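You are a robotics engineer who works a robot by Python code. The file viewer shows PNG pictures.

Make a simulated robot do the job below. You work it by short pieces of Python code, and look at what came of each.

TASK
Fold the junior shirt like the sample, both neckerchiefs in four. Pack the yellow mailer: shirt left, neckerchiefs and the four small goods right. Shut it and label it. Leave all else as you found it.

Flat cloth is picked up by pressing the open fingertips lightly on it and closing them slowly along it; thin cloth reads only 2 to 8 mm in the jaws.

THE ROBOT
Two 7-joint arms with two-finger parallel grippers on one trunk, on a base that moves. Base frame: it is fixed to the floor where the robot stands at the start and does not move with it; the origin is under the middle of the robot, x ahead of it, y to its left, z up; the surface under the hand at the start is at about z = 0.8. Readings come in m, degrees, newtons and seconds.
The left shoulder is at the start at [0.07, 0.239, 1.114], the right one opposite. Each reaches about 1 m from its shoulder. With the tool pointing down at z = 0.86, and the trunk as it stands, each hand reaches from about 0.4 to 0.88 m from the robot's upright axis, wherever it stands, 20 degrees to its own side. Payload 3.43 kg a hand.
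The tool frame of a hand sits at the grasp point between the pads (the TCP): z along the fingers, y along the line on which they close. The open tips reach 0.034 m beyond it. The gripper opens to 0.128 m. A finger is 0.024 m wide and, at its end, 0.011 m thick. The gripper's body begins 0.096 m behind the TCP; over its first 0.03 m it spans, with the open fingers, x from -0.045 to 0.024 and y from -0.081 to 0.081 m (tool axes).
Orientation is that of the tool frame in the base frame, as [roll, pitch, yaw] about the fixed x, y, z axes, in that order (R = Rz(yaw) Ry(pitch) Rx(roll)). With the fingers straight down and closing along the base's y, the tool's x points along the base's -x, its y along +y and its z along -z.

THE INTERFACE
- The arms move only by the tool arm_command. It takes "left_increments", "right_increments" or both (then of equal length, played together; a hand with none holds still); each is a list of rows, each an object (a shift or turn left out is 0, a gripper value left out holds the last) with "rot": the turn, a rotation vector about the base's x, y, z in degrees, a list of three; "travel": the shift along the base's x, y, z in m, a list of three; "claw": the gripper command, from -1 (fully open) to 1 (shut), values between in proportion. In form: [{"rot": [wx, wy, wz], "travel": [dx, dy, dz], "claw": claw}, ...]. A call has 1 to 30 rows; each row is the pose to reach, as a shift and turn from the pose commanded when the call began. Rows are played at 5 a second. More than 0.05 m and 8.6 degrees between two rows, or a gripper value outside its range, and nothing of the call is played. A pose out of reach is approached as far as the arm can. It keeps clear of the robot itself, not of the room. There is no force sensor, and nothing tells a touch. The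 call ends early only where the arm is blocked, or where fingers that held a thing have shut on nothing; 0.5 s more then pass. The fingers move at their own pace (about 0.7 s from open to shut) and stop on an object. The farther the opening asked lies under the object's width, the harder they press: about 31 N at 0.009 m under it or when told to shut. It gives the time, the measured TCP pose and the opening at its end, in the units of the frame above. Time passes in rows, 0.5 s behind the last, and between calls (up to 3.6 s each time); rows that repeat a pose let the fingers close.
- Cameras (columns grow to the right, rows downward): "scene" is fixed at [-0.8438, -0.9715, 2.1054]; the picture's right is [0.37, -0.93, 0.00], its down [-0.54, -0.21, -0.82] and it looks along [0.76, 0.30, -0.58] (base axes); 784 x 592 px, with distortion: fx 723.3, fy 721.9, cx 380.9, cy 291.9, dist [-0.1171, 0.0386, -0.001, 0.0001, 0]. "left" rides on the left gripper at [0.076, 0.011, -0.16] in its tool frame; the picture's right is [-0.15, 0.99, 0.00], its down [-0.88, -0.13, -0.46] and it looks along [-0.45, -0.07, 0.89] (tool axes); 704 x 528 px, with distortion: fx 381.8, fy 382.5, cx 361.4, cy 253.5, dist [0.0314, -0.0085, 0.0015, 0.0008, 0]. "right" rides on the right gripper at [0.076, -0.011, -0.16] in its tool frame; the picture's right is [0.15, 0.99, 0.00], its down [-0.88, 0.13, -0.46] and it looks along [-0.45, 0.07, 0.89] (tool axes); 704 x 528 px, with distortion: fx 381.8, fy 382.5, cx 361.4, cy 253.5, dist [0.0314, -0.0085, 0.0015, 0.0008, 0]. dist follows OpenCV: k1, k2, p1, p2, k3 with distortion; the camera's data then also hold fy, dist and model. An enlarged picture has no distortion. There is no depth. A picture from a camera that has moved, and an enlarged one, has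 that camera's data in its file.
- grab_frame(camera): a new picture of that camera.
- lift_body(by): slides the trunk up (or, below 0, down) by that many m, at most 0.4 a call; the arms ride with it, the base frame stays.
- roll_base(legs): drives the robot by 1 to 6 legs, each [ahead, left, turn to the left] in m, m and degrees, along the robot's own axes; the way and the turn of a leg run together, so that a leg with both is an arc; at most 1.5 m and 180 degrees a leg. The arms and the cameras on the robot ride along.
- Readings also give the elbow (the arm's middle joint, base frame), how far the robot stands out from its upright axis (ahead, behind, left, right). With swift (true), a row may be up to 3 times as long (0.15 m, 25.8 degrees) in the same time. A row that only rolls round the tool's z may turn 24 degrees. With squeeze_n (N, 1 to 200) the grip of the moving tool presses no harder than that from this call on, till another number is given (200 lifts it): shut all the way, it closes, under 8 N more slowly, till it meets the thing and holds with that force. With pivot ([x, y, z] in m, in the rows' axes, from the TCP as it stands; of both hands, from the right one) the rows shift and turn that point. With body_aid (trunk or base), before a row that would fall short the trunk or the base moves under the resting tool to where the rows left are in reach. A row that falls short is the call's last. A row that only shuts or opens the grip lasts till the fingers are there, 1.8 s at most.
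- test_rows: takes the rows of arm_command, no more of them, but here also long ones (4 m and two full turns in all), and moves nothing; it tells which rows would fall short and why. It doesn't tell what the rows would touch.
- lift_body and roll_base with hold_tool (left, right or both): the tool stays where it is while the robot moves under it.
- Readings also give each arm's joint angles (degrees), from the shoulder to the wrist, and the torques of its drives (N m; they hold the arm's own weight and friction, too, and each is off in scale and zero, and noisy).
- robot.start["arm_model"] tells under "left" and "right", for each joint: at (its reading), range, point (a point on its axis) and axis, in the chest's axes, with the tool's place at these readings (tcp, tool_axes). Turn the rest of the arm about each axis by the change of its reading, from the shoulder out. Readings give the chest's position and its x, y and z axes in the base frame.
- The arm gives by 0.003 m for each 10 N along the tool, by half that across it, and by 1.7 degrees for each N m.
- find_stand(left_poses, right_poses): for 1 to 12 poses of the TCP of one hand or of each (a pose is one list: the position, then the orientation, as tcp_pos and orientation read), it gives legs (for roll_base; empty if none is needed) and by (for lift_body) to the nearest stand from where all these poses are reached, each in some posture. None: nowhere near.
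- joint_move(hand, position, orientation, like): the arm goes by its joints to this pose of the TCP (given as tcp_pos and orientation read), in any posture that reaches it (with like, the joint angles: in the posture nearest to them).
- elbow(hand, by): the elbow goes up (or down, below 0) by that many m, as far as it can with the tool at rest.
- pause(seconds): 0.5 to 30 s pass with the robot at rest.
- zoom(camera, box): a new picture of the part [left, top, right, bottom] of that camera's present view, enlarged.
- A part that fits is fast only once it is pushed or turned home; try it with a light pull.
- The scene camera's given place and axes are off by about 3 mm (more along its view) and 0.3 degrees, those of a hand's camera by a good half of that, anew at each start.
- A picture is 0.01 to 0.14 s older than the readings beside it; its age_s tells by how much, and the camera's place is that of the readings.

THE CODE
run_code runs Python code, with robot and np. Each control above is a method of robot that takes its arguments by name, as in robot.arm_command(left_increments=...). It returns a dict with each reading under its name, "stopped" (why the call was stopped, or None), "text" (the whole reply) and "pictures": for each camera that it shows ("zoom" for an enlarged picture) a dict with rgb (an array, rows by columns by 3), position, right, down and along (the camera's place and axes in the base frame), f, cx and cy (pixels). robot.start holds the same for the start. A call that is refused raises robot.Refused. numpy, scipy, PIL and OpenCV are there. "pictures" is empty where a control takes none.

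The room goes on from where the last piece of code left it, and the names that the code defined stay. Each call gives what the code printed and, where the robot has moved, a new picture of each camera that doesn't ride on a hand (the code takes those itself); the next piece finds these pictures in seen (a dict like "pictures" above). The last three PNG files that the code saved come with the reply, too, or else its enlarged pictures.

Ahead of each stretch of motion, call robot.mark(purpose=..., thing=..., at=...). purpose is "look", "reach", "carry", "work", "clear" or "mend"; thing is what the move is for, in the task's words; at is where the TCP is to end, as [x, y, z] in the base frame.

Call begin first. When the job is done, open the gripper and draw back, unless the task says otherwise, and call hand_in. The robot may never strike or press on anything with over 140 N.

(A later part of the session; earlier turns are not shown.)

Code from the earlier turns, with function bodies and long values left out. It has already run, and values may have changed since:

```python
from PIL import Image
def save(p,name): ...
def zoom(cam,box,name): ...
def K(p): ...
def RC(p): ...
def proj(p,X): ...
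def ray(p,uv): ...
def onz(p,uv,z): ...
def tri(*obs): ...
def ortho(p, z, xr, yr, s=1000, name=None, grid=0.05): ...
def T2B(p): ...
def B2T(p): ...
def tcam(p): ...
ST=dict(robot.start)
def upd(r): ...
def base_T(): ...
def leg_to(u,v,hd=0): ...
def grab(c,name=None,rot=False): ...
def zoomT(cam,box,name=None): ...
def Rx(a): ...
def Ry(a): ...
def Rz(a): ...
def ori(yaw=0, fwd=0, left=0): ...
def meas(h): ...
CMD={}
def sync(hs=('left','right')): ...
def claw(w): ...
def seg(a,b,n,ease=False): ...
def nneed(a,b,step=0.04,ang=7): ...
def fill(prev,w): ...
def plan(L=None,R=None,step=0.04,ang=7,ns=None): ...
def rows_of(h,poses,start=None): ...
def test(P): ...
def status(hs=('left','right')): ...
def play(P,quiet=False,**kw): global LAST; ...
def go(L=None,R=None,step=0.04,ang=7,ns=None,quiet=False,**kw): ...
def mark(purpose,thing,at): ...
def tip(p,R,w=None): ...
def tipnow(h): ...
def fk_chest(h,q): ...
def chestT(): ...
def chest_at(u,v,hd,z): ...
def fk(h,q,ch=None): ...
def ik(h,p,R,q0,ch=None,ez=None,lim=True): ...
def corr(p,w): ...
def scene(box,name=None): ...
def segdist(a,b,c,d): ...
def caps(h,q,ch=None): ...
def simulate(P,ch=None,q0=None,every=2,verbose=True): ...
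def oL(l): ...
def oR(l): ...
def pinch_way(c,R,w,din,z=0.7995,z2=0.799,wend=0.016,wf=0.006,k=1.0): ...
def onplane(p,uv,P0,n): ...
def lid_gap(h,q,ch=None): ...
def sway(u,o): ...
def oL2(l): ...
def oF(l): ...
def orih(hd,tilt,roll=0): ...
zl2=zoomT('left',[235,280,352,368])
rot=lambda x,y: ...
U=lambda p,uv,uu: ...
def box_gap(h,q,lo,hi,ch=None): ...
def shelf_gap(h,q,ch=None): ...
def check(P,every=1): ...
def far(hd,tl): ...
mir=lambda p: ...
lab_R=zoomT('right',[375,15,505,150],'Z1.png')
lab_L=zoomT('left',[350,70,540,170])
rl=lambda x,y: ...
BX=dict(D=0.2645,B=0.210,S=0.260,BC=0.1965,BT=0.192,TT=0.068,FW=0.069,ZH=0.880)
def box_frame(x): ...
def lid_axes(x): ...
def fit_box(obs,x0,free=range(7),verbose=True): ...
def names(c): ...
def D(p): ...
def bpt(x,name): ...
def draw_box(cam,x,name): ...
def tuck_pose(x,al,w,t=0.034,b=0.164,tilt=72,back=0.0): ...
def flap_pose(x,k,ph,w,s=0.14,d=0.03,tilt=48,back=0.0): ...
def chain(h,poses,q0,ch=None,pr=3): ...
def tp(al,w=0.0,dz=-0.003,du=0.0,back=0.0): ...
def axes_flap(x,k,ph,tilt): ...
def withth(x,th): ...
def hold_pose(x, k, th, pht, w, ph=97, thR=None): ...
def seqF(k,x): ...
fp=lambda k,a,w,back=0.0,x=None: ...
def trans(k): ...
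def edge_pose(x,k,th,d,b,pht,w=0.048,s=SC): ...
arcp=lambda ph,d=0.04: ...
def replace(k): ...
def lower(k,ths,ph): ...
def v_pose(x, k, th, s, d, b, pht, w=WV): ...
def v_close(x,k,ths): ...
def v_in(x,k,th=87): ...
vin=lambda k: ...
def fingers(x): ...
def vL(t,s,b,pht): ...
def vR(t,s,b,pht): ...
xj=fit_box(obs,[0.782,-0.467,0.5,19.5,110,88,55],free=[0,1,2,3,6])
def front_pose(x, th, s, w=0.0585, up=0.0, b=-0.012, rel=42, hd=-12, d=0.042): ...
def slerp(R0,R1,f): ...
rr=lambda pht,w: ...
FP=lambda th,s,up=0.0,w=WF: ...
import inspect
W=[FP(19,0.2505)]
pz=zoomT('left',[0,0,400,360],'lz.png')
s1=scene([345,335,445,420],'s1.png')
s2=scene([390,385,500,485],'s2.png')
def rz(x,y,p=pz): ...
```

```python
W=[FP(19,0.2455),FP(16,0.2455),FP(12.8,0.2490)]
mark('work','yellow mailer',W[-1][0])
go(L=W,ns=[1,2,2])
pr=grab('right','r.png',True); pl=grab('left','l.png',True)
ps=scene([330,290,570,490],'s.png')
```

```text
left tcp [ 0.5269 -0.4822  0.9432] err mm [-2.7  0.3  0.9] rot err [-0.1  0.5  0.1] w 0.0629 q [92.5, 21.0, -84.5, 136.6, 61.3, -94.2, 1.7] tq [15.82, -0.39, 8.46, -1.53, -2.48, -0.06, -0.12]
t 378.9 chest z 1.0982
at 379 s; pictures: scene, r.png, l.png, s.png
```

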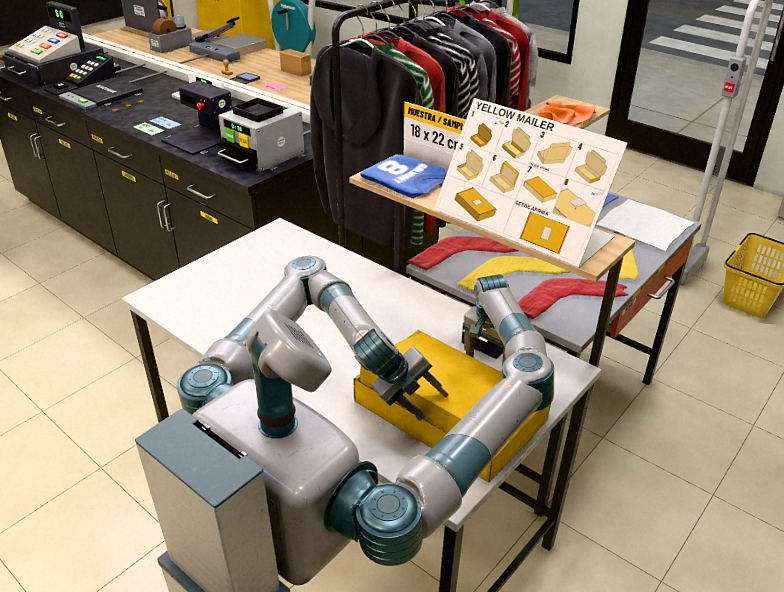

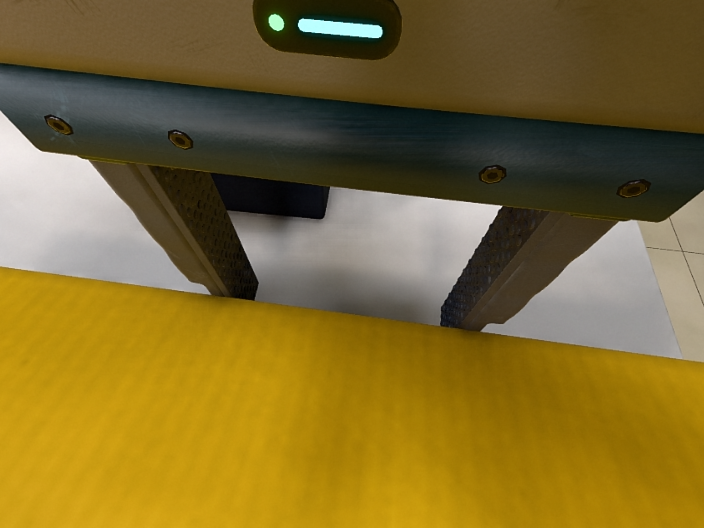

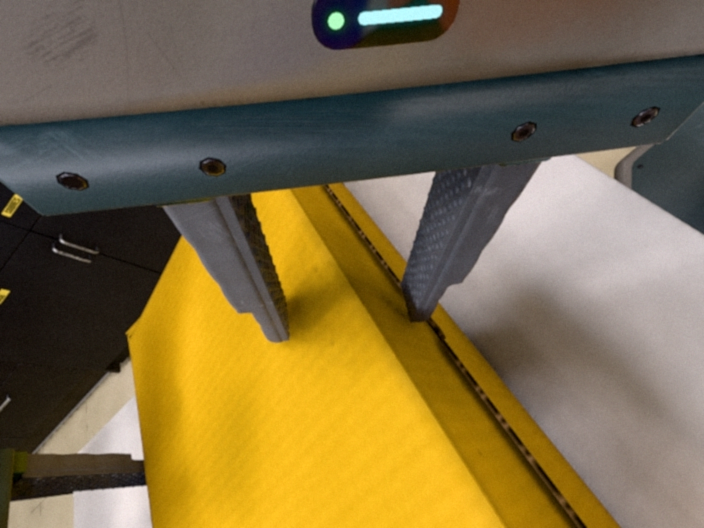

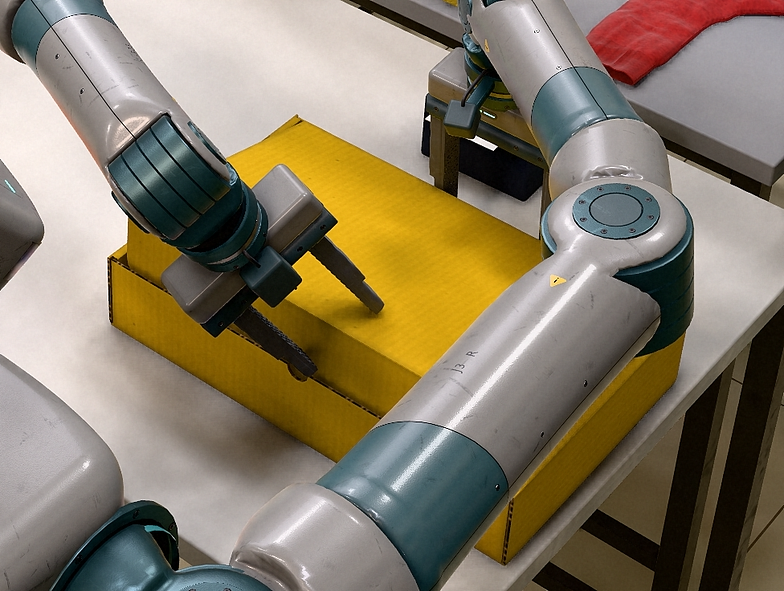

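```python
W=[FP(12.5,0.2715),FP(7,0.2725),FP(3,0.2725)]
P=plan(L=W,ns=[2,2,2]); test(P)
mark('work','yellow mailer',W[-1][0])
play(P)
fingers(withth(xj,0))
pr=grab('right','r.png',True); pl=grab('left','l.png',True)
ps=scene([330,290,570,490],'s.png')
```

```text
left hand would fall short: row 5, 6 (row 5: joint 4 at its end (1 is at the shoulder); short by 0.008 m and 2.0 degrees; the last pose is in reach with the trunk moved by 0.1 m; with body_aid the robot looks for a place from which the rows are in reach)
time_s: 380.3
left_tcp_pos: [0.3136, -0.6192, 0.918]
left_orientation: [138.2, 0.0, 49.1]
left_width: 0.0625
left_joint angles: [89.2, 18.9, -89.9, 144.6, 48.2, -99.6, 9.8]
left_joint torques: [13.95, -0.43, 7.18, 0.56, -0.78, 0.41, -0.21]
left_elbow: [0.445, -0.293, 1.093]
left hand out of reach, approached as far as the arm can: row 5 (row 5: joint 4 at its end (1 is at the shoulder); short by 0.008 m and 2.0 degrees)
right_tcp_pos: [0.5922, -0.713, 0.8807]
right_orientation: [179.8, 5.0, 160.8]
right_width: 0.0999
right_joint angles: [94.8, 5.1, -96.8, 56.6, -86.5, 83.9, -128.3]
right_joint torques: [32.66, 0.27, 7.81, -1.4, -0.04, -0.1, -0.05]
right_elbow: [0.266, -0.858, 1.131]
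left joints allow a turn about the tool's z of: [250.0, -180.0]
trunk travel left (down, up): [-0.581, 0.359]
robot x, y, heading: [-0.1247, -0.4653, -19.1]
stands out: [0.8, 0.3, 0.42, 0.32]
chest position: [-0.122, -0.4665, 1.0983]
chest axes: [[0.9466, -0.3224, -0.0045], [0.3224, 0.9466, -0.0004], [0.0044, -0.0011, 1.0]]
left tcp [ 0.5006 -0.4808  0.918 ] err mm [ 0.9 -1.2 18. ] rot err [1.2 3.  0.2] w 0.0625 q [89.2, 18.9, -89.9, 144.6, 48.2, -99.6, 9.8] tq [13.95, -0.43, 7.18, 0.56, -0.78, 0.41, -0.21]
t 380.3 chest z 1.0983
left [[0.2373, -0.0333, -0.0254], [0.2802, 0.008, -0.0082]]
right [[-0.0176, 0.034, 0.0433], [-0.0175, 0.034, -0.0567]]
at 380 s; pictures: scene, r.png, l.png, s.png
```

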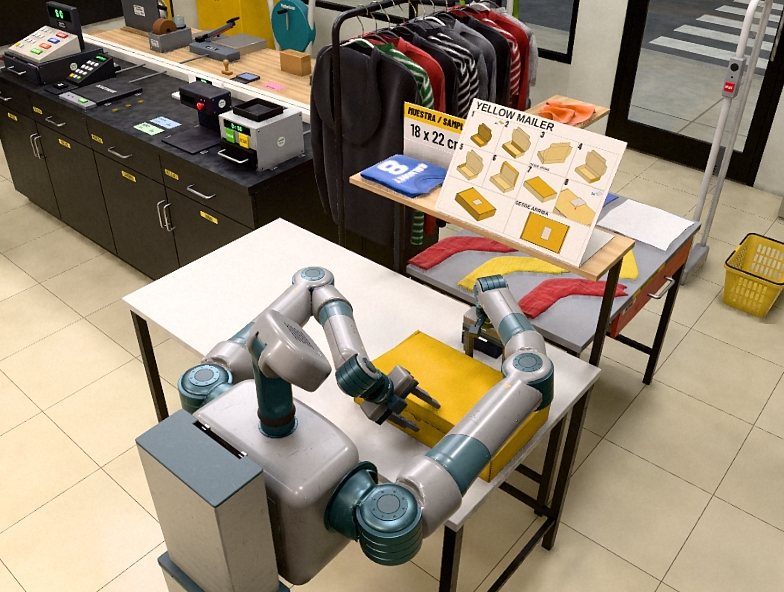

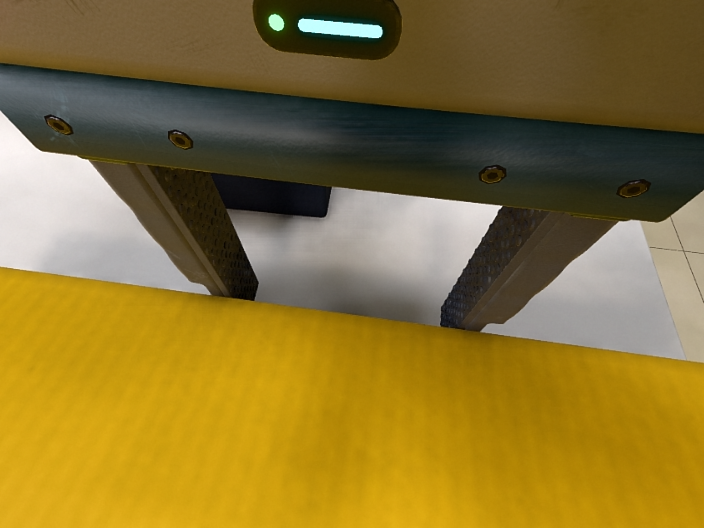

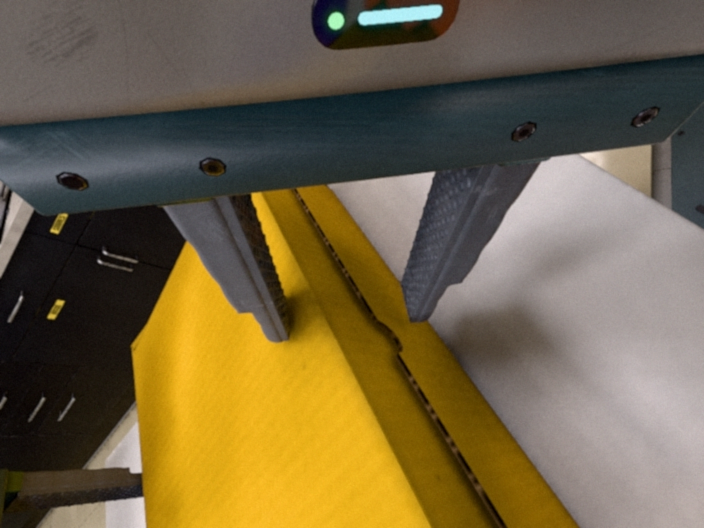

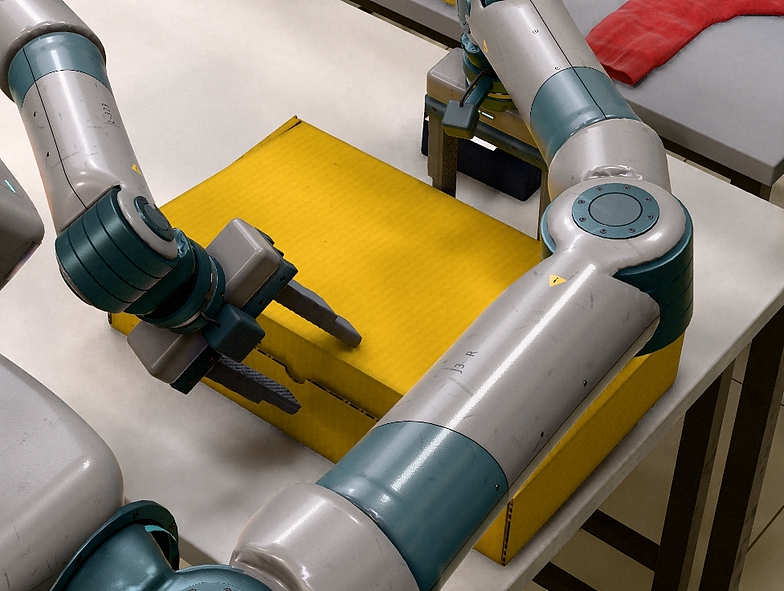

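```python
def UP(s,z,pitch,w=0.062,hd=-22,b=-0.0254):
    H,es,eb,en=lid_axes(withth(xj,0)); a=np.radians(pitch)
    zt=-es*np.cos(a)+en*np.sin(a); nl=es*np.sin(a)+en*np.cos(a)
    R_=Rz(hd)@np.c_[eb,np.cross(zt,eb),zt]; nl=Rz(hd)@nl
    pU=H+es*s+eb*b; pU[2]=z
    return tip(pU+nl*w/2,R_,w)
W=[UP(0.238,0.902,55),UP(0.239,0.890,60)]
P=plan(L=W,ns=[2,2]); r=test(P)
if 'every row' in r['text']:
    mark('work','yellow mailer',W[-1][0])
    play(P)
    pr=grab('right','r.png',True); pl=grab('left','l.png',True)
    ps=scene([330,290,570,490],'s.png')
```

```text
every row is in reach
left tcp [ 0.501  -0.4818  0.9036] err mm [ 0.2 -0.4 -0.3] rot err [-0.2  0.3 -0.2] w 0.0625 q [89.4, 19.6, -87.0, 137.9, 61.7, -94.8, 4.0] tq [14.69, -0.38, 7.77, 0.62, -0.32, 0.12, -0.1]
t 381.6 chest z 1.0983
at 382 s; pictures: scene, r.png, l.png, s.png
```

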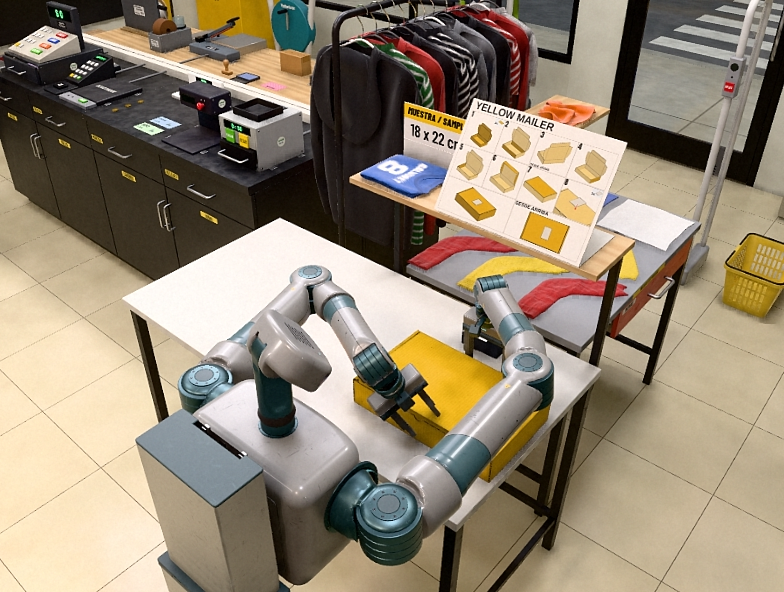

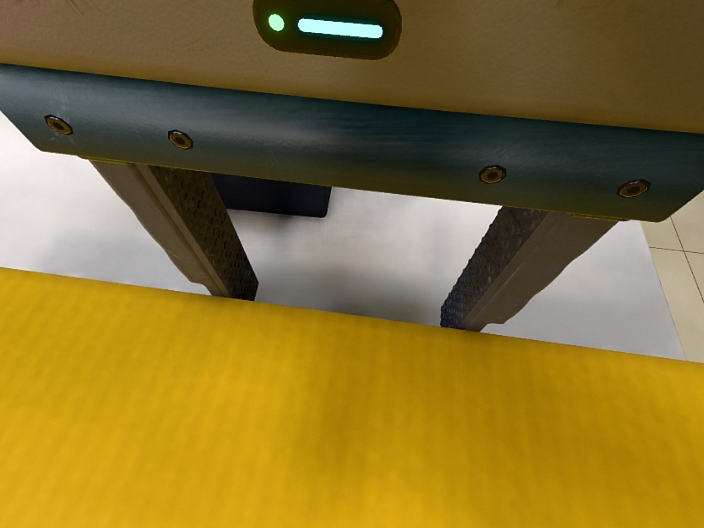

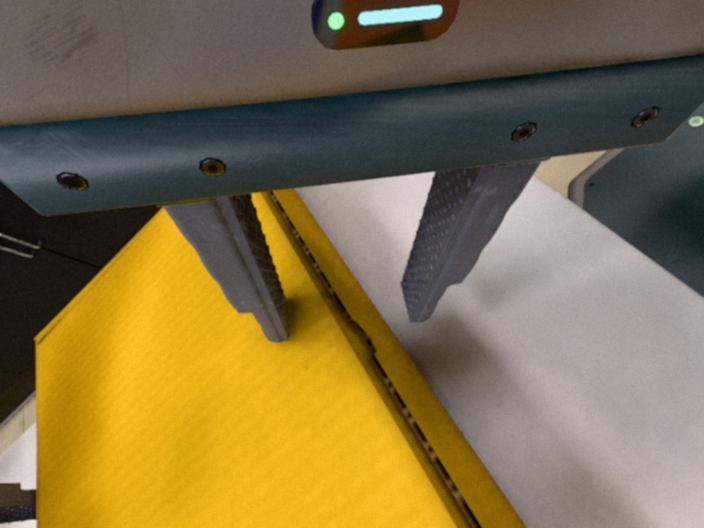

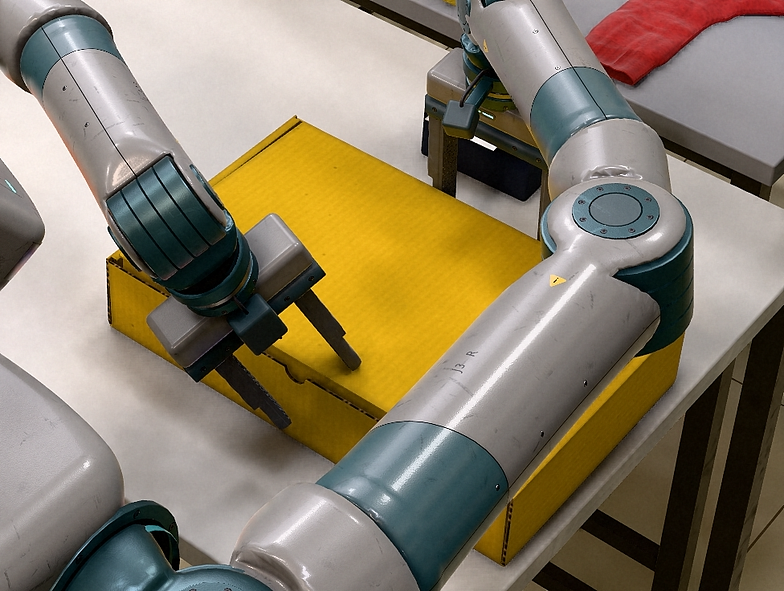

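```python
W=[UP(0.239,0.8795,62)]
P=plan(L=W,ns=[2]); r=test(P)
if 'every row' in r['text']:
    play(P)
    pl=grab('left','l.png',True)
    ps=scene([330,290,570,490],'s.png')
    s1=scene([345,335,445,420],'s1.png')
```

```text
every row is in reach
left tcp [ 0.5013 -0.482   0.8948] err mm [-0.  -0.5 -0.2] rot err [ 0.1  0.1 -0.2] w 0.0625 q [88.8, 19.4, -87.4, 136.6, 62.7, -94.4, 2.9] tq [14.71, -0.91, 7.66, 0.3, -0.83, 0.28, -0.06]
t 382.4 chest z 1.0983
at 382 s; pictures: scene, l.png, s.png, s1.png
```

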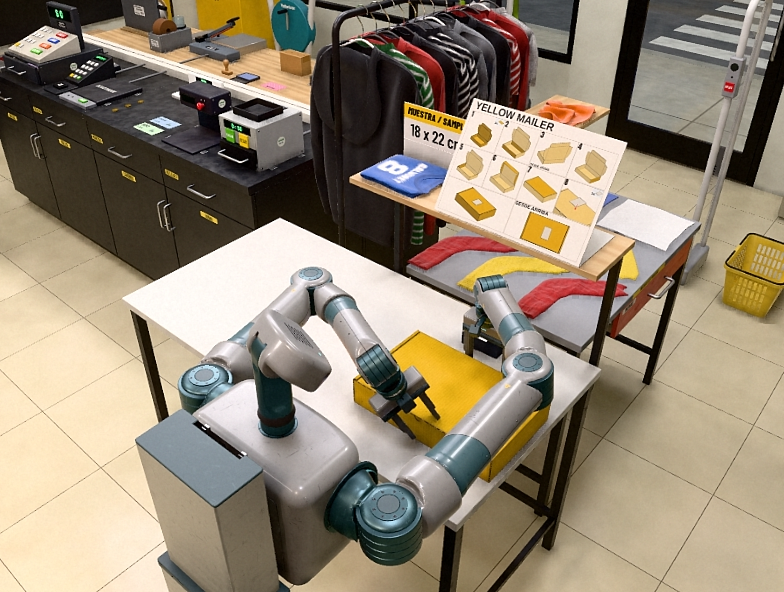

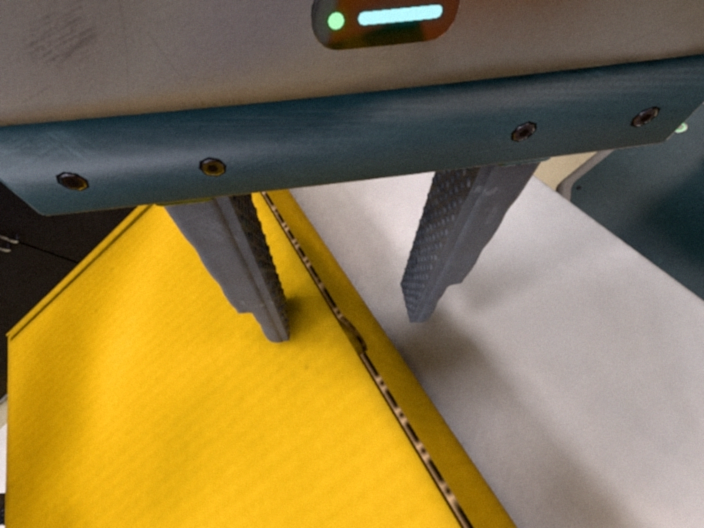

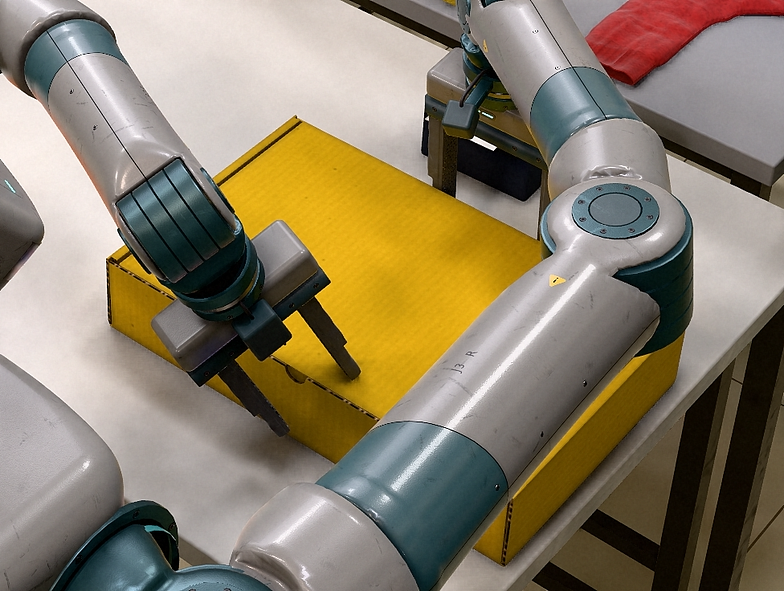

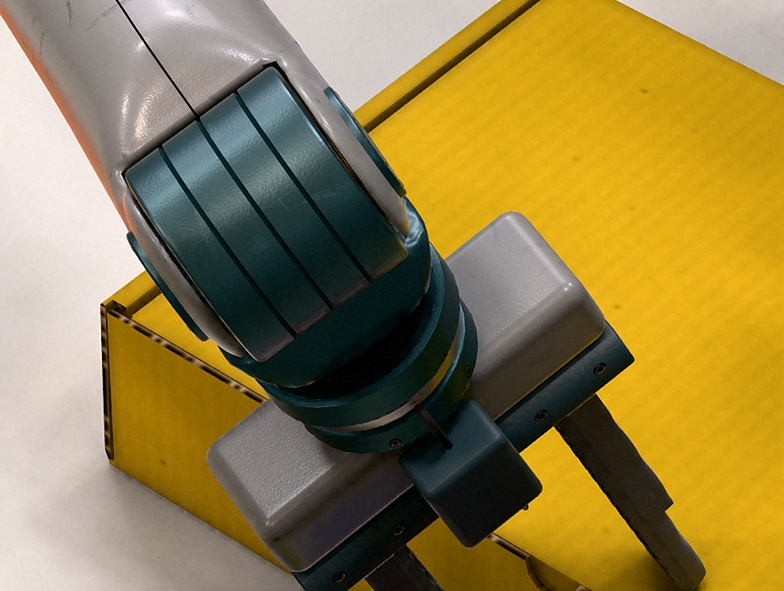

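```python
W=[UP(0.239,0.8762,62)]
play(plan(L=W,ns=[2]))
pl=grab('left','l0.png',True)
W=[UP(0.239,0.895,63)]
mark('clear','yellow mailer',W[-1][0])
play(plan(L=W,ns=[2]))
pl=grab('left','l.png',True)
ps=scene([330,290,570,490],'s.png')
```

```text
left tcp [ 0.5013 -0.482   0.8922] err mm [-0.  -0.5  0.5] rot err [ 0.1  0.1 -0.2] w 0.0625 q [88.6, 19.3, -87.7, 136.6, 62.3, -94.4, 3.0] tq [14.55, -1.1, 7.55, 0.71, -0.67, 0.29, 0.02]
t 382.9 chest z 1.0983
left tcp [ 0.5019 -0.482   0.9102] err mm [ 0.4 -0.4 -1. ] rot err [ 0.1  0.5 -0.2] w 0.0622 q [90.4, 19.4, -85.5, 135.6, 66.8, -94.4, 2.1] tq [16.15, -0.71, 8.92, 0.1, -0.95, 0.13, -0.1]
t 383.8 chest z 1.0982
at 384 s; pictures: scene, l0.png, l.png, s.png
```

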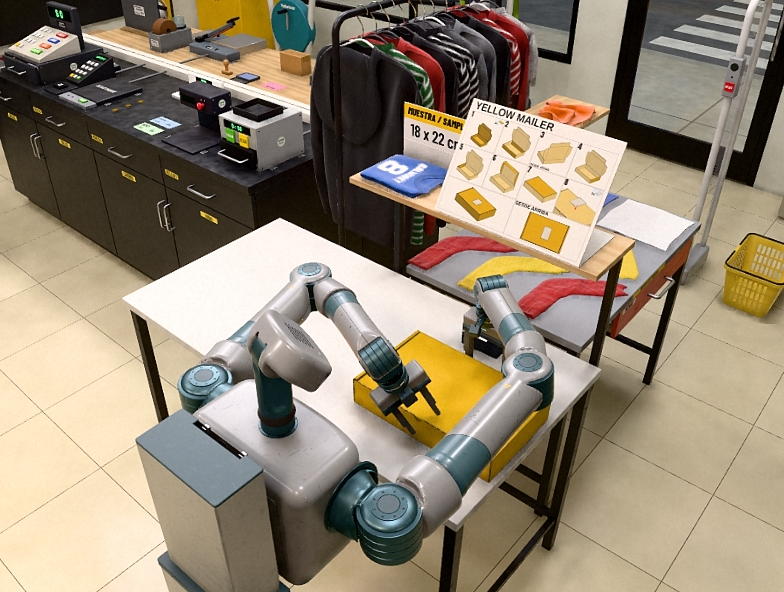

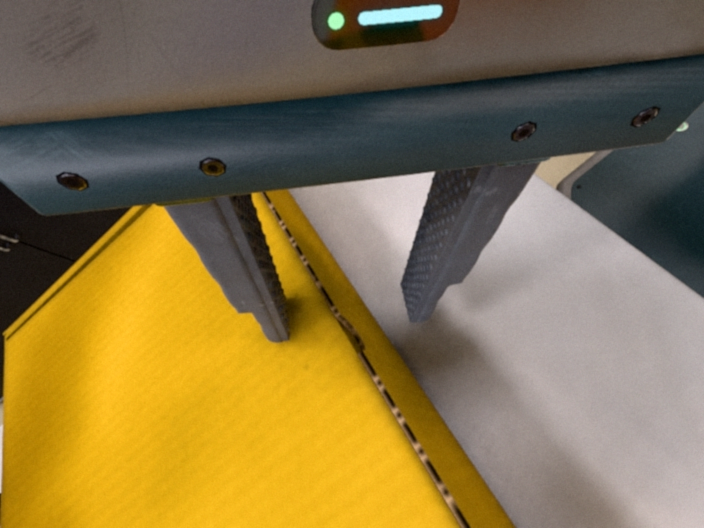

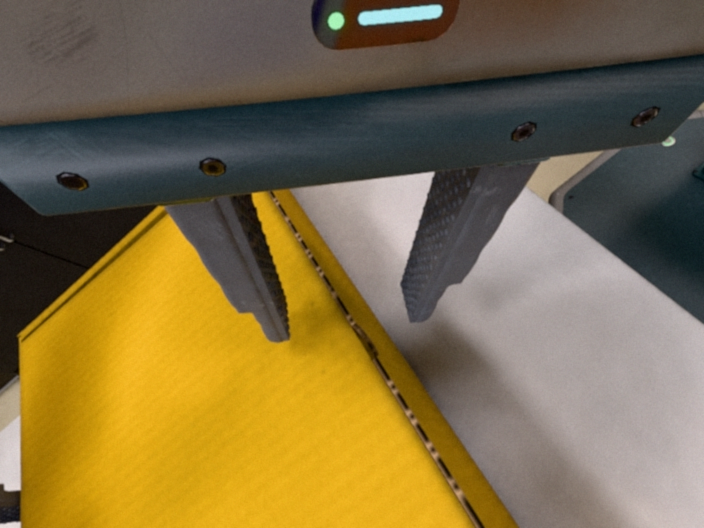

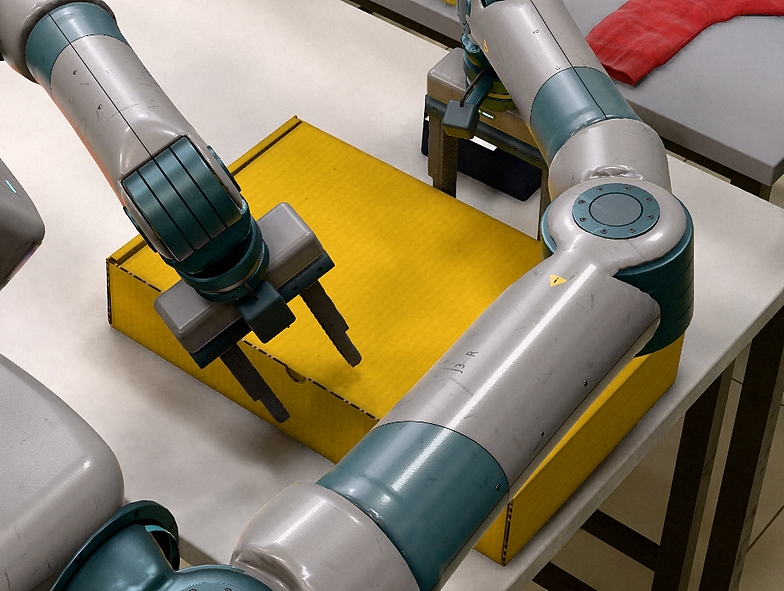

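```python
import os, glob
fs=sorted(glob.glob('*.png'),key=os.path.getmtime)
print(os.getcwd(),fs)
cams=[(k,np.round(v['position'],3),np.round(v['along'],2)) for k,v in list(globals().items()) if isinstance(v,dict) and 'rgb' in v and 'position' in v]
Lc=np.array([[0.90,-0.39,0.878]])
for k,p,a in cams:
    v=globals()[k]
    try:
        uv=np.ravel(proj(v,Lc)); d=np.linalg.norm(Lc[0]-v['position'])
        if (Lc[0]-v['position'])@v['along']>0 and 0<uv[0]<v['rgb'].shape[1] and 0<uv[1]<v['rgb'].shape[0]: print(k,p,a,np.round(uv),'px/mm %.2f'%(v['f']/d/1000))
    except Exception as e: pass
```

```text
/workdir/runs/start0 ['o3.png', 'o2.png', 'z2.png', 'z1.png', 'z3.png', 'o1.png', 'L_a.png', 'R_a.png', 'S_a.png', 'R_d.png', 'O1.png', 'L_b.png', 'L_c.png', 'R_c.png', 'Z1.png', 'Z2.png', 'Z3.png', 'lz.png', 's2.png', 'r.png', 's1.png', 'l0.png', 'l.png', 's.png']
zs [-0.475 -1.196  2.105] [ 0.62  0.53 -0.58] [331. 361.] px/mm 1.13
S0t [-0.475 -1.196  2.105] [ 0.62  0.53 -0.58] [485. 328.] px/mm 0.36
ztt [-0.475 -1.196  2.105] [ 0.62  0.53 -0.58] [555. 226.] px/mm 0.58
zbt [-0.475 -1.196  2.105] [ 0.62  0.53 -0.58] [399. 244.] px/mm 0.77
zl [0.795 0.074 1.071] [ 0.4  -0.77 -0.5 ] [208. 320.] px/mm 2.80
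R6 [0.439 0.226 0.99 ] [ 0.55 -0.45 -0.7 ] [507. 526.] px/mm 0.49
L11 [0.71  0.138 1.144] [-0.07 -0.45 -0.89] [585. 523.] px/mm 0.62
R11 [ 0.69  -0.058  1.145] [ 0.06 -0.45 -0.89] [517. 445.] px/mm 0.80
R13 [ 0.444 -0.121  1.104] [ 0.45  0.06 -0.89] [ 30. 519.] px/mm 0.66
R16 [ 0.466 -0.314  1.249] [ 0.69  0.07 -0.72] [278. 280.] px/mm 0.66
R17 [ 0.468 -0.55   1.098] [ 0.64  0.2  -0.74] [415. 404.] px/mm 0.75
R18 [ 0.461 -0.606  1.091] [ 0.63  0.18 -0.76] [464. 422.] px/mm 0.72
R19 [ 0.395 -0.772  1.175] [ 0.45  0.06 -0.89] [594. 526.] px/mm 0.55
pR [ 0.52  -0.811  1.041] [ 0.5   0.68 -0.54] [463. 314.] px/mm 0.65
pS [-0.475 -1.196  2.105] [ 0.62  0.53 -0.58] [482. 329.] px/mm 0.36
zl2 [0.795 0.074 1.071] [ 0.4  -0.77 -0.5 ] [221. 181.] px/mm 4.46
zd [ 0.898 -0.767  0.984] [ 0.18  0.64 -0.75] [219.  20.] px/mm 3.14
zd2 [ 0.898 -0.767  0.984] [ 0.18  0.64 -0.75] [380.  14.] px/mm 5.92
lab_R [ 0.823 -0.849  1.138] [ 0.08  0.54 -0.84] [242. 171.] px/mm 2.82
lab_L [ 0.827 -0.008  1.   ] [ 0.04 -1.   -0.02] [197. 315.] px/mm 3.50
zr_ [ 0.731 -0.835  1.195] [-0.01  0.74 -0.68] [599. 476.] px/mm 1.47
ps [-0.475 -1.196  2.105] [ 0.62  0.53 -0.58] [481. 113.] px/mm 1.04
pr [ 0.705 -0.49   1.034] [ 0.53  0.07 -0.85] [476. 402.] px/mm 1.42
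at 384 s; pictures: none, as the robot has not moved
```

```python
Image.fromarray(lab_R['rgb'][::-1,::-1]).save('a.png'); Image.fromarray(lab_L['rgb']).save('b.png'); Image.fromarray(zl2['rgb']).save('c.png')
```

```text
at 384 s; pictures: a.png, b.png, c.png
```

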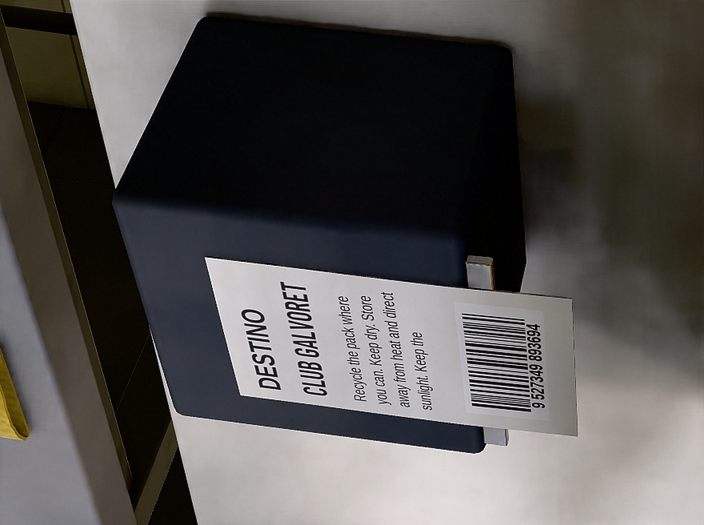

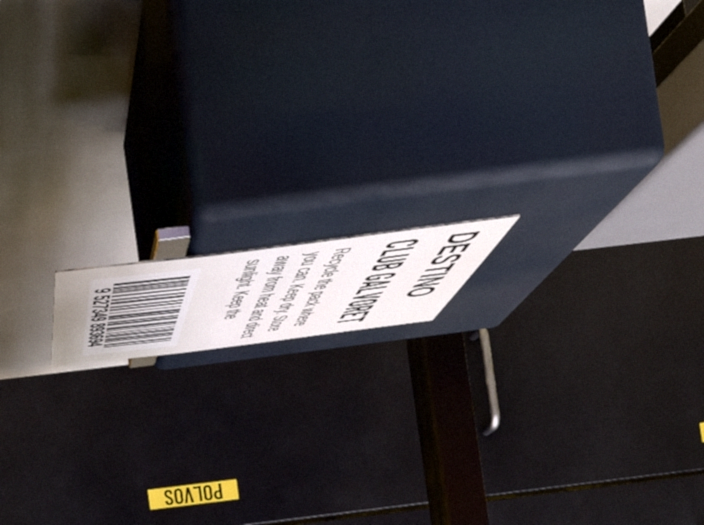

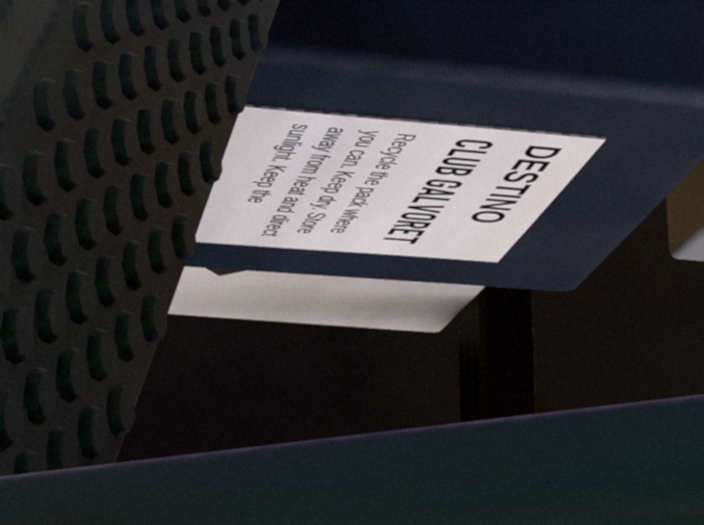

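```python
def RL_(p,hd):
    a=np.radians(p); zt=np.array([np.cos(a),0,-np.sin(a)]); eb=np.array([0,1.,0])
    return Rz(hd)@np.c_[eb,np.cross(zt,eb),zt]
def LP(t,p,hd,w): return tip(t,RL_(p,hd),w)
WL=[UP(0.239,0.955,63), LP((0.60,-0.30,1.00),55,-12,0.05), LP((0.66,-0.27,0.99),48,-6,0.05), LP((0.68,-0.27,0.985),45,-5,0.05)]
Rb_=CMD['right'][1]
WR=[tip((0.7955,-0.478,0.846),Rb_,0.10),tip((0.770,-0.478,0.846),Rb_,0.10),tip((0.69,-0.478,0.846),Rb_,0.10),tip((0.647,-0.478,0.846),Rb_,0.10)]
P=plan(L=WL,R=WR,step=0.04,ns=[2,6,4,3]); test(P); out=simulate(P)
qL,qR=out[-1][3]['left'],out[-1][3]['right']
print('pick')
seq=[LP((0.78,-0.39,0.95),35,3,0.04),LP((0.84,-0.39,0.905),25,3,0.04),LP((0.862,-0.39,0.884),17,3,0.04),LP((0.882,-0.39,0.878),16,3,0.04),LP((0.86,-0.39,0.95),16,3,0.04)]
q=chain('left',seq,qL,pr=1)
for bu in(-0.15,-0.2,-0.25,-0.3):
    print('base',bu); ch=chest_at(bu,-0.4805,0.2,1.098)
    chain('left',[LP((0.86-0.036+bu,-0.42,0.95),16,2,0.04),LP((0.462,-0.47,0.93),14,0,0.04),LP((0.462,-0.47,0.898),12,0,0.04)],q,ch,pr=1)
```

```text
every row is in reach
1 gap 0.105 ('body', 'fore') [0, 0] [ 96.  19. -80. 134.  75. -96.   1.] [  94.    5.  -97.   56.  -87.   84. -129.]
3 gap 0.130 ('body', 'cam') [0, 0] [ 97.  29. -78. 136.  75. -95.  -4.] [  95.    6.  -97.   59.  -87.   84. -127.]
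5 gap 0.135 ('fing', 'cam') [0, 0] [ 97.  39. -77. 136.  75. -94. -10.] [  95.    7.  -97.   62.  -87.   84. -125.]
7 gap 0.151 ('fing', 'body') [0, 0] [ 98.  48. -75. 134.  74. -91. -18.] [  95.    8.  -97.   64.  -87.   84. -123.]
9 gap 0.112 ('fing', 'body') [0, 0] [ 96.  49. -76. 132.  68. -90. -18.] [  96.   11.  -97.   76.  -87.   83. -115.]
11 gap 0.098 ('fing', 'body') [0, 0] [ 94.  50. -77. 130.  62. -88. -18.] [  97.   14.  -97.   85.  -88.   83. -108.]
13 gap 0.096 ('fing', 'body') [0, 0] [ 93.  50. -78. 130.  58. -87. -17.] [  97.   15.  -98.   92.  -88.   83. -103.]
14 gap 0.098 ('fing', 'body') [0, 0] [ 92.  50. -78. 129.  56. -86. -17.] [  97.   16.  -98.   95.  -88.   83. -101.]
pick
l 0 0 [87, 27, -85, 113, 34, -91, -5] [ 0.5  -0.07  1.08] (0.163, 'body')
l 1 0 [82, 26, -91, 104, 16, -81, -1] [ 0.5  -0.08  1.04] (0.173, 'body')
l 2 0 [78, 25, -94, 100, 3, -78, 4] [ 0.49 -0.09  1.01] (0.2, 'body')
l 3 0 [77, 24, -94, 96, 2, -75, 4] [ 0.5  -0.09  1.01] (0.198, 'body')
l 4 0 [83, 25, -92, 104, 8, -80, 0] [ 0.5  -0.08  1.05] (0.153, 'body')
base -0.15
l 0 0 [83, 23, -92, 102, 8, -81, 1] [ 0.32 -0.1   1.05] (0.282, 'fing')
l 1 0 [63, 15, -83, 132, -12, -115, -12] [ 0.3  -0.16  0.91] (0.456, 'fing')
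l 2 0 [60, 16, -88, 130, -18, -112, -9] [ 0.28 -0.15  0.89] (0.474, 'fing')
base -0.2
l 0 0 [83, 23, -92, 102, 8, -81, 1] [ 0.27 -0.1   1.05] (0.316, 'fing')
l 1 0 [78, 17, -96, 125, 0, -108, 5] [ 0.28 -0.14  1.01] (0.456, 'fing')
l 2 0 [75, 17, -100, 124, -6, -107, 8] [ 0.27 -0.14  0.99] (0.474, 'fing')
base -0.25
l 0 0 [83, 23, -92, 102, 8, -81, 1] [ 0.22 -0.1   1.05] (0.353, 'fing')
l 1 0 [79, 19, -95, 118, 1, -99, 5] [ 0.23 -0.13  1.02] (0.456, 'fing')
l 2 0 [76, 18, -98, 116, -4, -98, 7] [ 0.22 -0.14  0.99] (0.474, 'fing')
base -0.3
l 0 0 [83, 23, -92, 102, 8, -81, 1] [ 0.17 -0.1   1.05] (0.393, 'fing')
l 1 0 [80, 18, -94, 110, 3, -91, 4] [ 0.18 -0.13  1.02] (0.456, 'fing')
l 2 0 [77, 18, -97, 108, -3, -90, 6] [ 0.17 -0.14  1.  ] (0.474, 'fing')
at 384 s; pictures: scene
```

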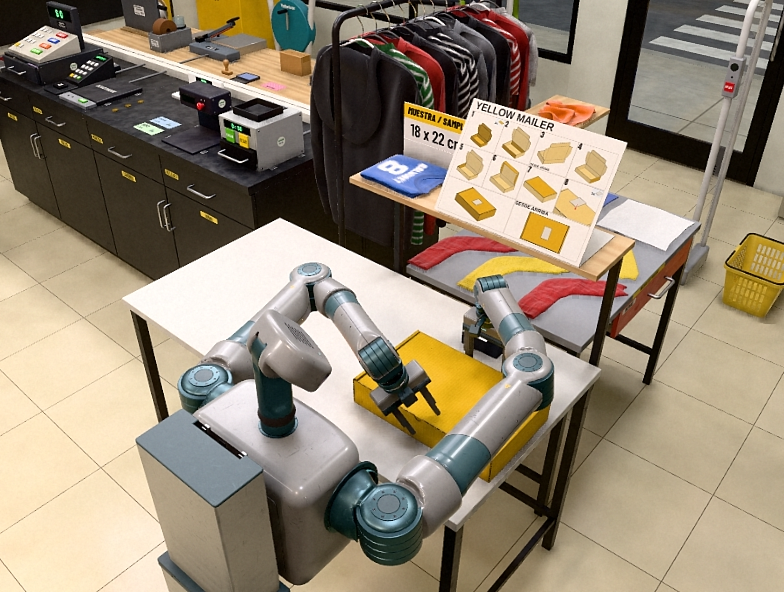

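```python
mark('work','yellow mailer',WR[-1][0])
play(P)
pr=grab('right','r.png',True); pl=grab('left','l.png',True)
ps=scene([320,290,570,500],'s.png')
```

```text
left tcp [ 0.6567 -0.2678  1.007 ] err mm [ 0.7  0.1 -2. ] rot err [ 0.3  0.5 -0.3] w 0.0492 q [91.9, 49.6, -78.0, 129.8, 56.6, -86.9, -17.3] tq [15.34, -0.91, 9.73, 0.01, -1.28, 0.33, 0.01]
right tcp [ 0.6433 -0.4771  0.8806] err mm [-0.7  0.9  0.7] rot err [ 0.2  0.  -0.2] w 0.0999 q [98.1, 15.8, -98.4, 95.6, -87.9, 81.9, -100.1] tq [28.13, -0.44, 9.59, -0.87, 0.06, -0.03, -0.07]
t 387.7 chest z 1.0999
at 388 s; pictures: scene, r.png, l.png, s.png
```

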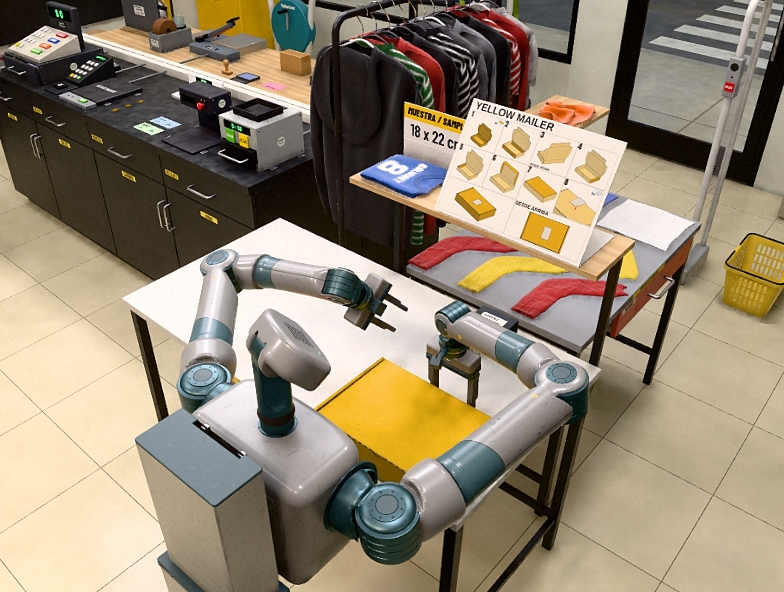

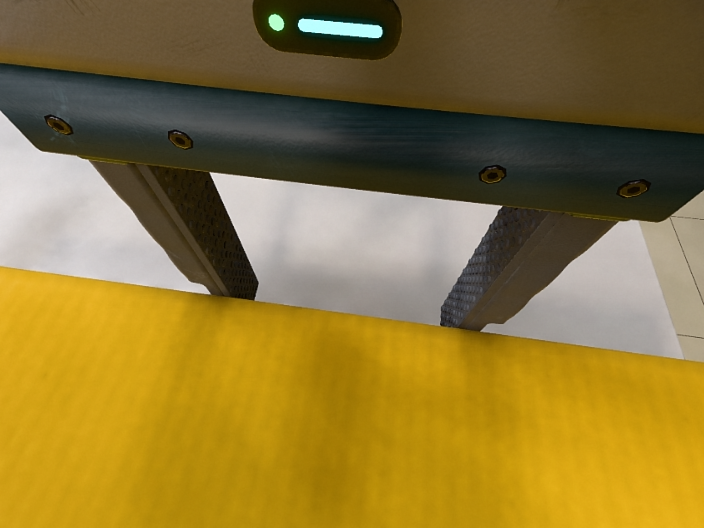

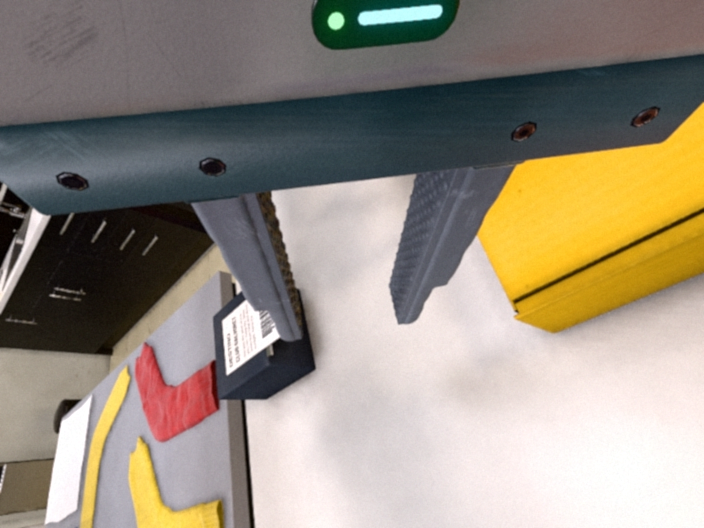

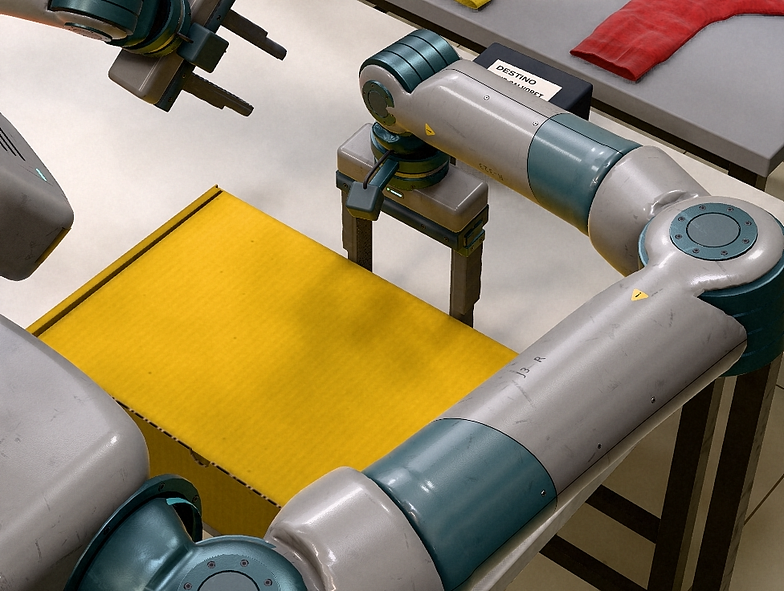

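```python
print('left cam',pl['position'],proj(ps,pl['position'][None]),'right cam',pr['position'],proj(ps,pr['position'][None]))
print(np.round(CMD['left'][1],2), proj(ps,CMD['left'][0][None]))
print('corner',onz(pl,rl(513,303),0.88),onz(ps,(217,186),0.88))
pz=zoomT('left',[370,120,510,260],'lz.png'); Image.fromarray(pz['rgb'][::-1,::-1]).save('lz.png')
s1=scene([300,250,420,350],'s1.png')
```

```text
left cam [ 0.5595 -0.1836  1.1295] [[ 97.1613 -31.7284]] right cam [ 0.5541 -0.4898  1.0338] [[369.9903 204.1085]]
[[ 0.09  0.7   0.7 ]
 [ 1.   -0.06 -0.06]
 [ 0.    0.71 -0.71]] [[240.8103  65.8311]]
corner [ 0.6245 -0.2675  0.88  ] [ 0.6288 -0.2628  0.88  ]
at 388 s; pictures: lz.png, s1.png
```

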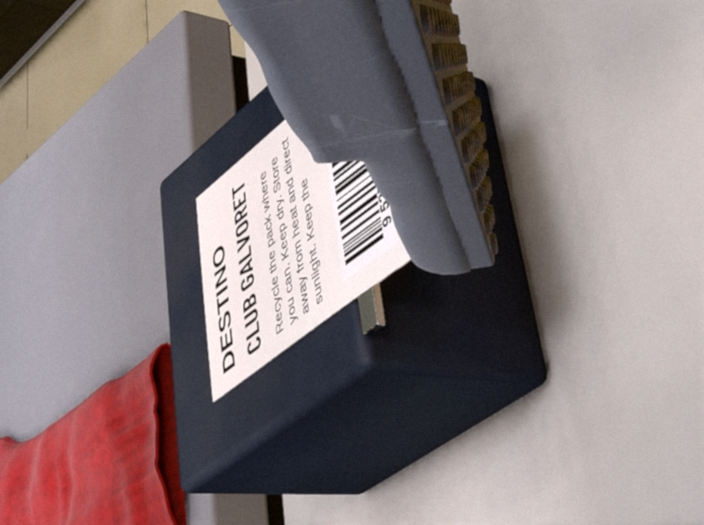

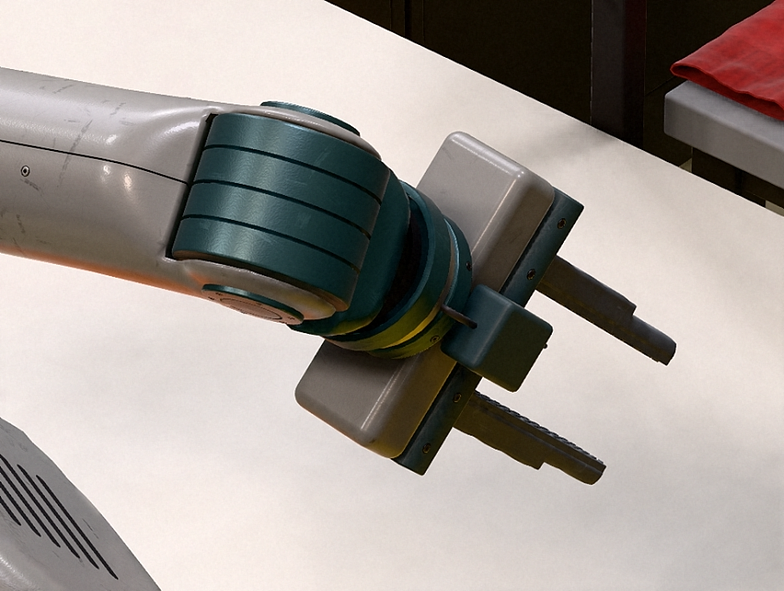

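```python
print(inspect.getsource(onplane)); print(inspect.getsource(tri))
p0,R0=ST['left_tcp_T'] if 'left_tcp_T' in ST else (np.array([0.6567,-0.2678,1.007]),CMD['left'][1])
def ray(c,uv):
    a=onz(c,uv,0.0); d=a-c['position']; return c['position'],d/np.linalg.norm(d)
def intool(c,uv,x):
    o,d=ray(c,uv); n=R0[:,0]; t=((p0+n*x-o)@n)/(d@n); return np.round(R0.T@(o+t*d-p0),4)
for nm,uv,x in [('tipU',(672,362),-0.012),('tipL',(593,484),-0.012),('frontU',(584,205),-0.024),('frontL',(423,474),-0.024),('rearU',(522,170),-0.024),('rearL',(362,442),-0.024),('rearU far',(455,133),0.024),('rearL far',(297,397),0.024),('stepL',(541,467),-0.012),('stepU',(636,306),0.012),('baseL',(453,428),-0.012),('drum cap top',(310,108),0),('drum cap low',(248,303),0)]:
    print(nm,intool(s1,uv,x))
# label corners
print('far-left',onz(pz,rz(213,401,pz),0.878),'far-right',onz(pz,rz(196,198,pz),0.878))
cs={'FR':[(lab_R,rz(572,298,lab_R)),(lab_L,(52,373))],'FL':[(lab_R,rz(577,436,lab_R)),(lab_L,(55,272))],'BR':[(lab_R,rz(205,258,lab_R)),(lab_L,(434,320)),(pz,rz(196,198,pz)),(zl2,(498,262))],'BL':[(lab_R,rz(241,396,lab_R)),(lab_L,(519,215)),(pz,rz(213,401,pz)),(zl2,(605,139))]}
def tri2(obs):
    A=np.zeros((3,3));b=np.zeros(3);rs=[]
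    for c,uv in obs:
        o,d=ray(c,uv) if abs(c['along'][2])>0.1 else ray2(c,uv); M=np.eye(3)-np.outer(d,d); A+=M;b+=M@o; rs.append((M,o))
    X=np.linalg.solve(A,b); return X,[round(float(np.linalg.norm(M@(X-o)))*1000,1) for M,o in rs]
def ray2(c,uv):
    d=c['along']+c['right']*(uv[0]-c['cx'])/c['f']+c['down']*(uv[1]-c['cy'])/c['f']; return c['position'],d/np.linalg.norm(d)
for k,o in cs.items(): print(k,*tri2(o))
```

```text
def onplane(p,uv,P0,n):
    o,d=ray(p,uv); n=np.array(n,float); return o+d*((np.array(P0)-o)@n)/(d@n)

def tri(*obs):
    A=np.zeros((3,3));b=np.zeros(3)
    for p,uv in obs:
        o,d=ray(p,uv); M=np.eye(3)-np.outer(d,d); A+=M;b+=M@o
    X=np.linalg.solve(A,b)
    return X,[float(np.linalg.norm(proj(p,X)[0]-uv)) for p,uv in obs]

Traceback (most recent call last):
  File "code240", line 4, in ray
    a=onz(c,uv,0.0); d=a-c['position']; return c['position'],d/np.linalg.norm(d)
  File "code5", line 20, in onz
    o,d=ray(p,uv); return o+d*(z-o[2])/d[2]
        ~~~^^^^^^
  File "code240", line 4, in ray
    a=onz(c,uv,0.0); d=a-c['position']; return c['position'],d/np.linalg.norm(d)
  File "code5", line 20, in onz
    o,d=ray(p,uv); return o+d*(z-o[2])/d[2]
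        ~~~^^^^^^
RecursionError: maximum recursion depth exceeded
at 388 s; pictures: none, as the robot has not moved
```

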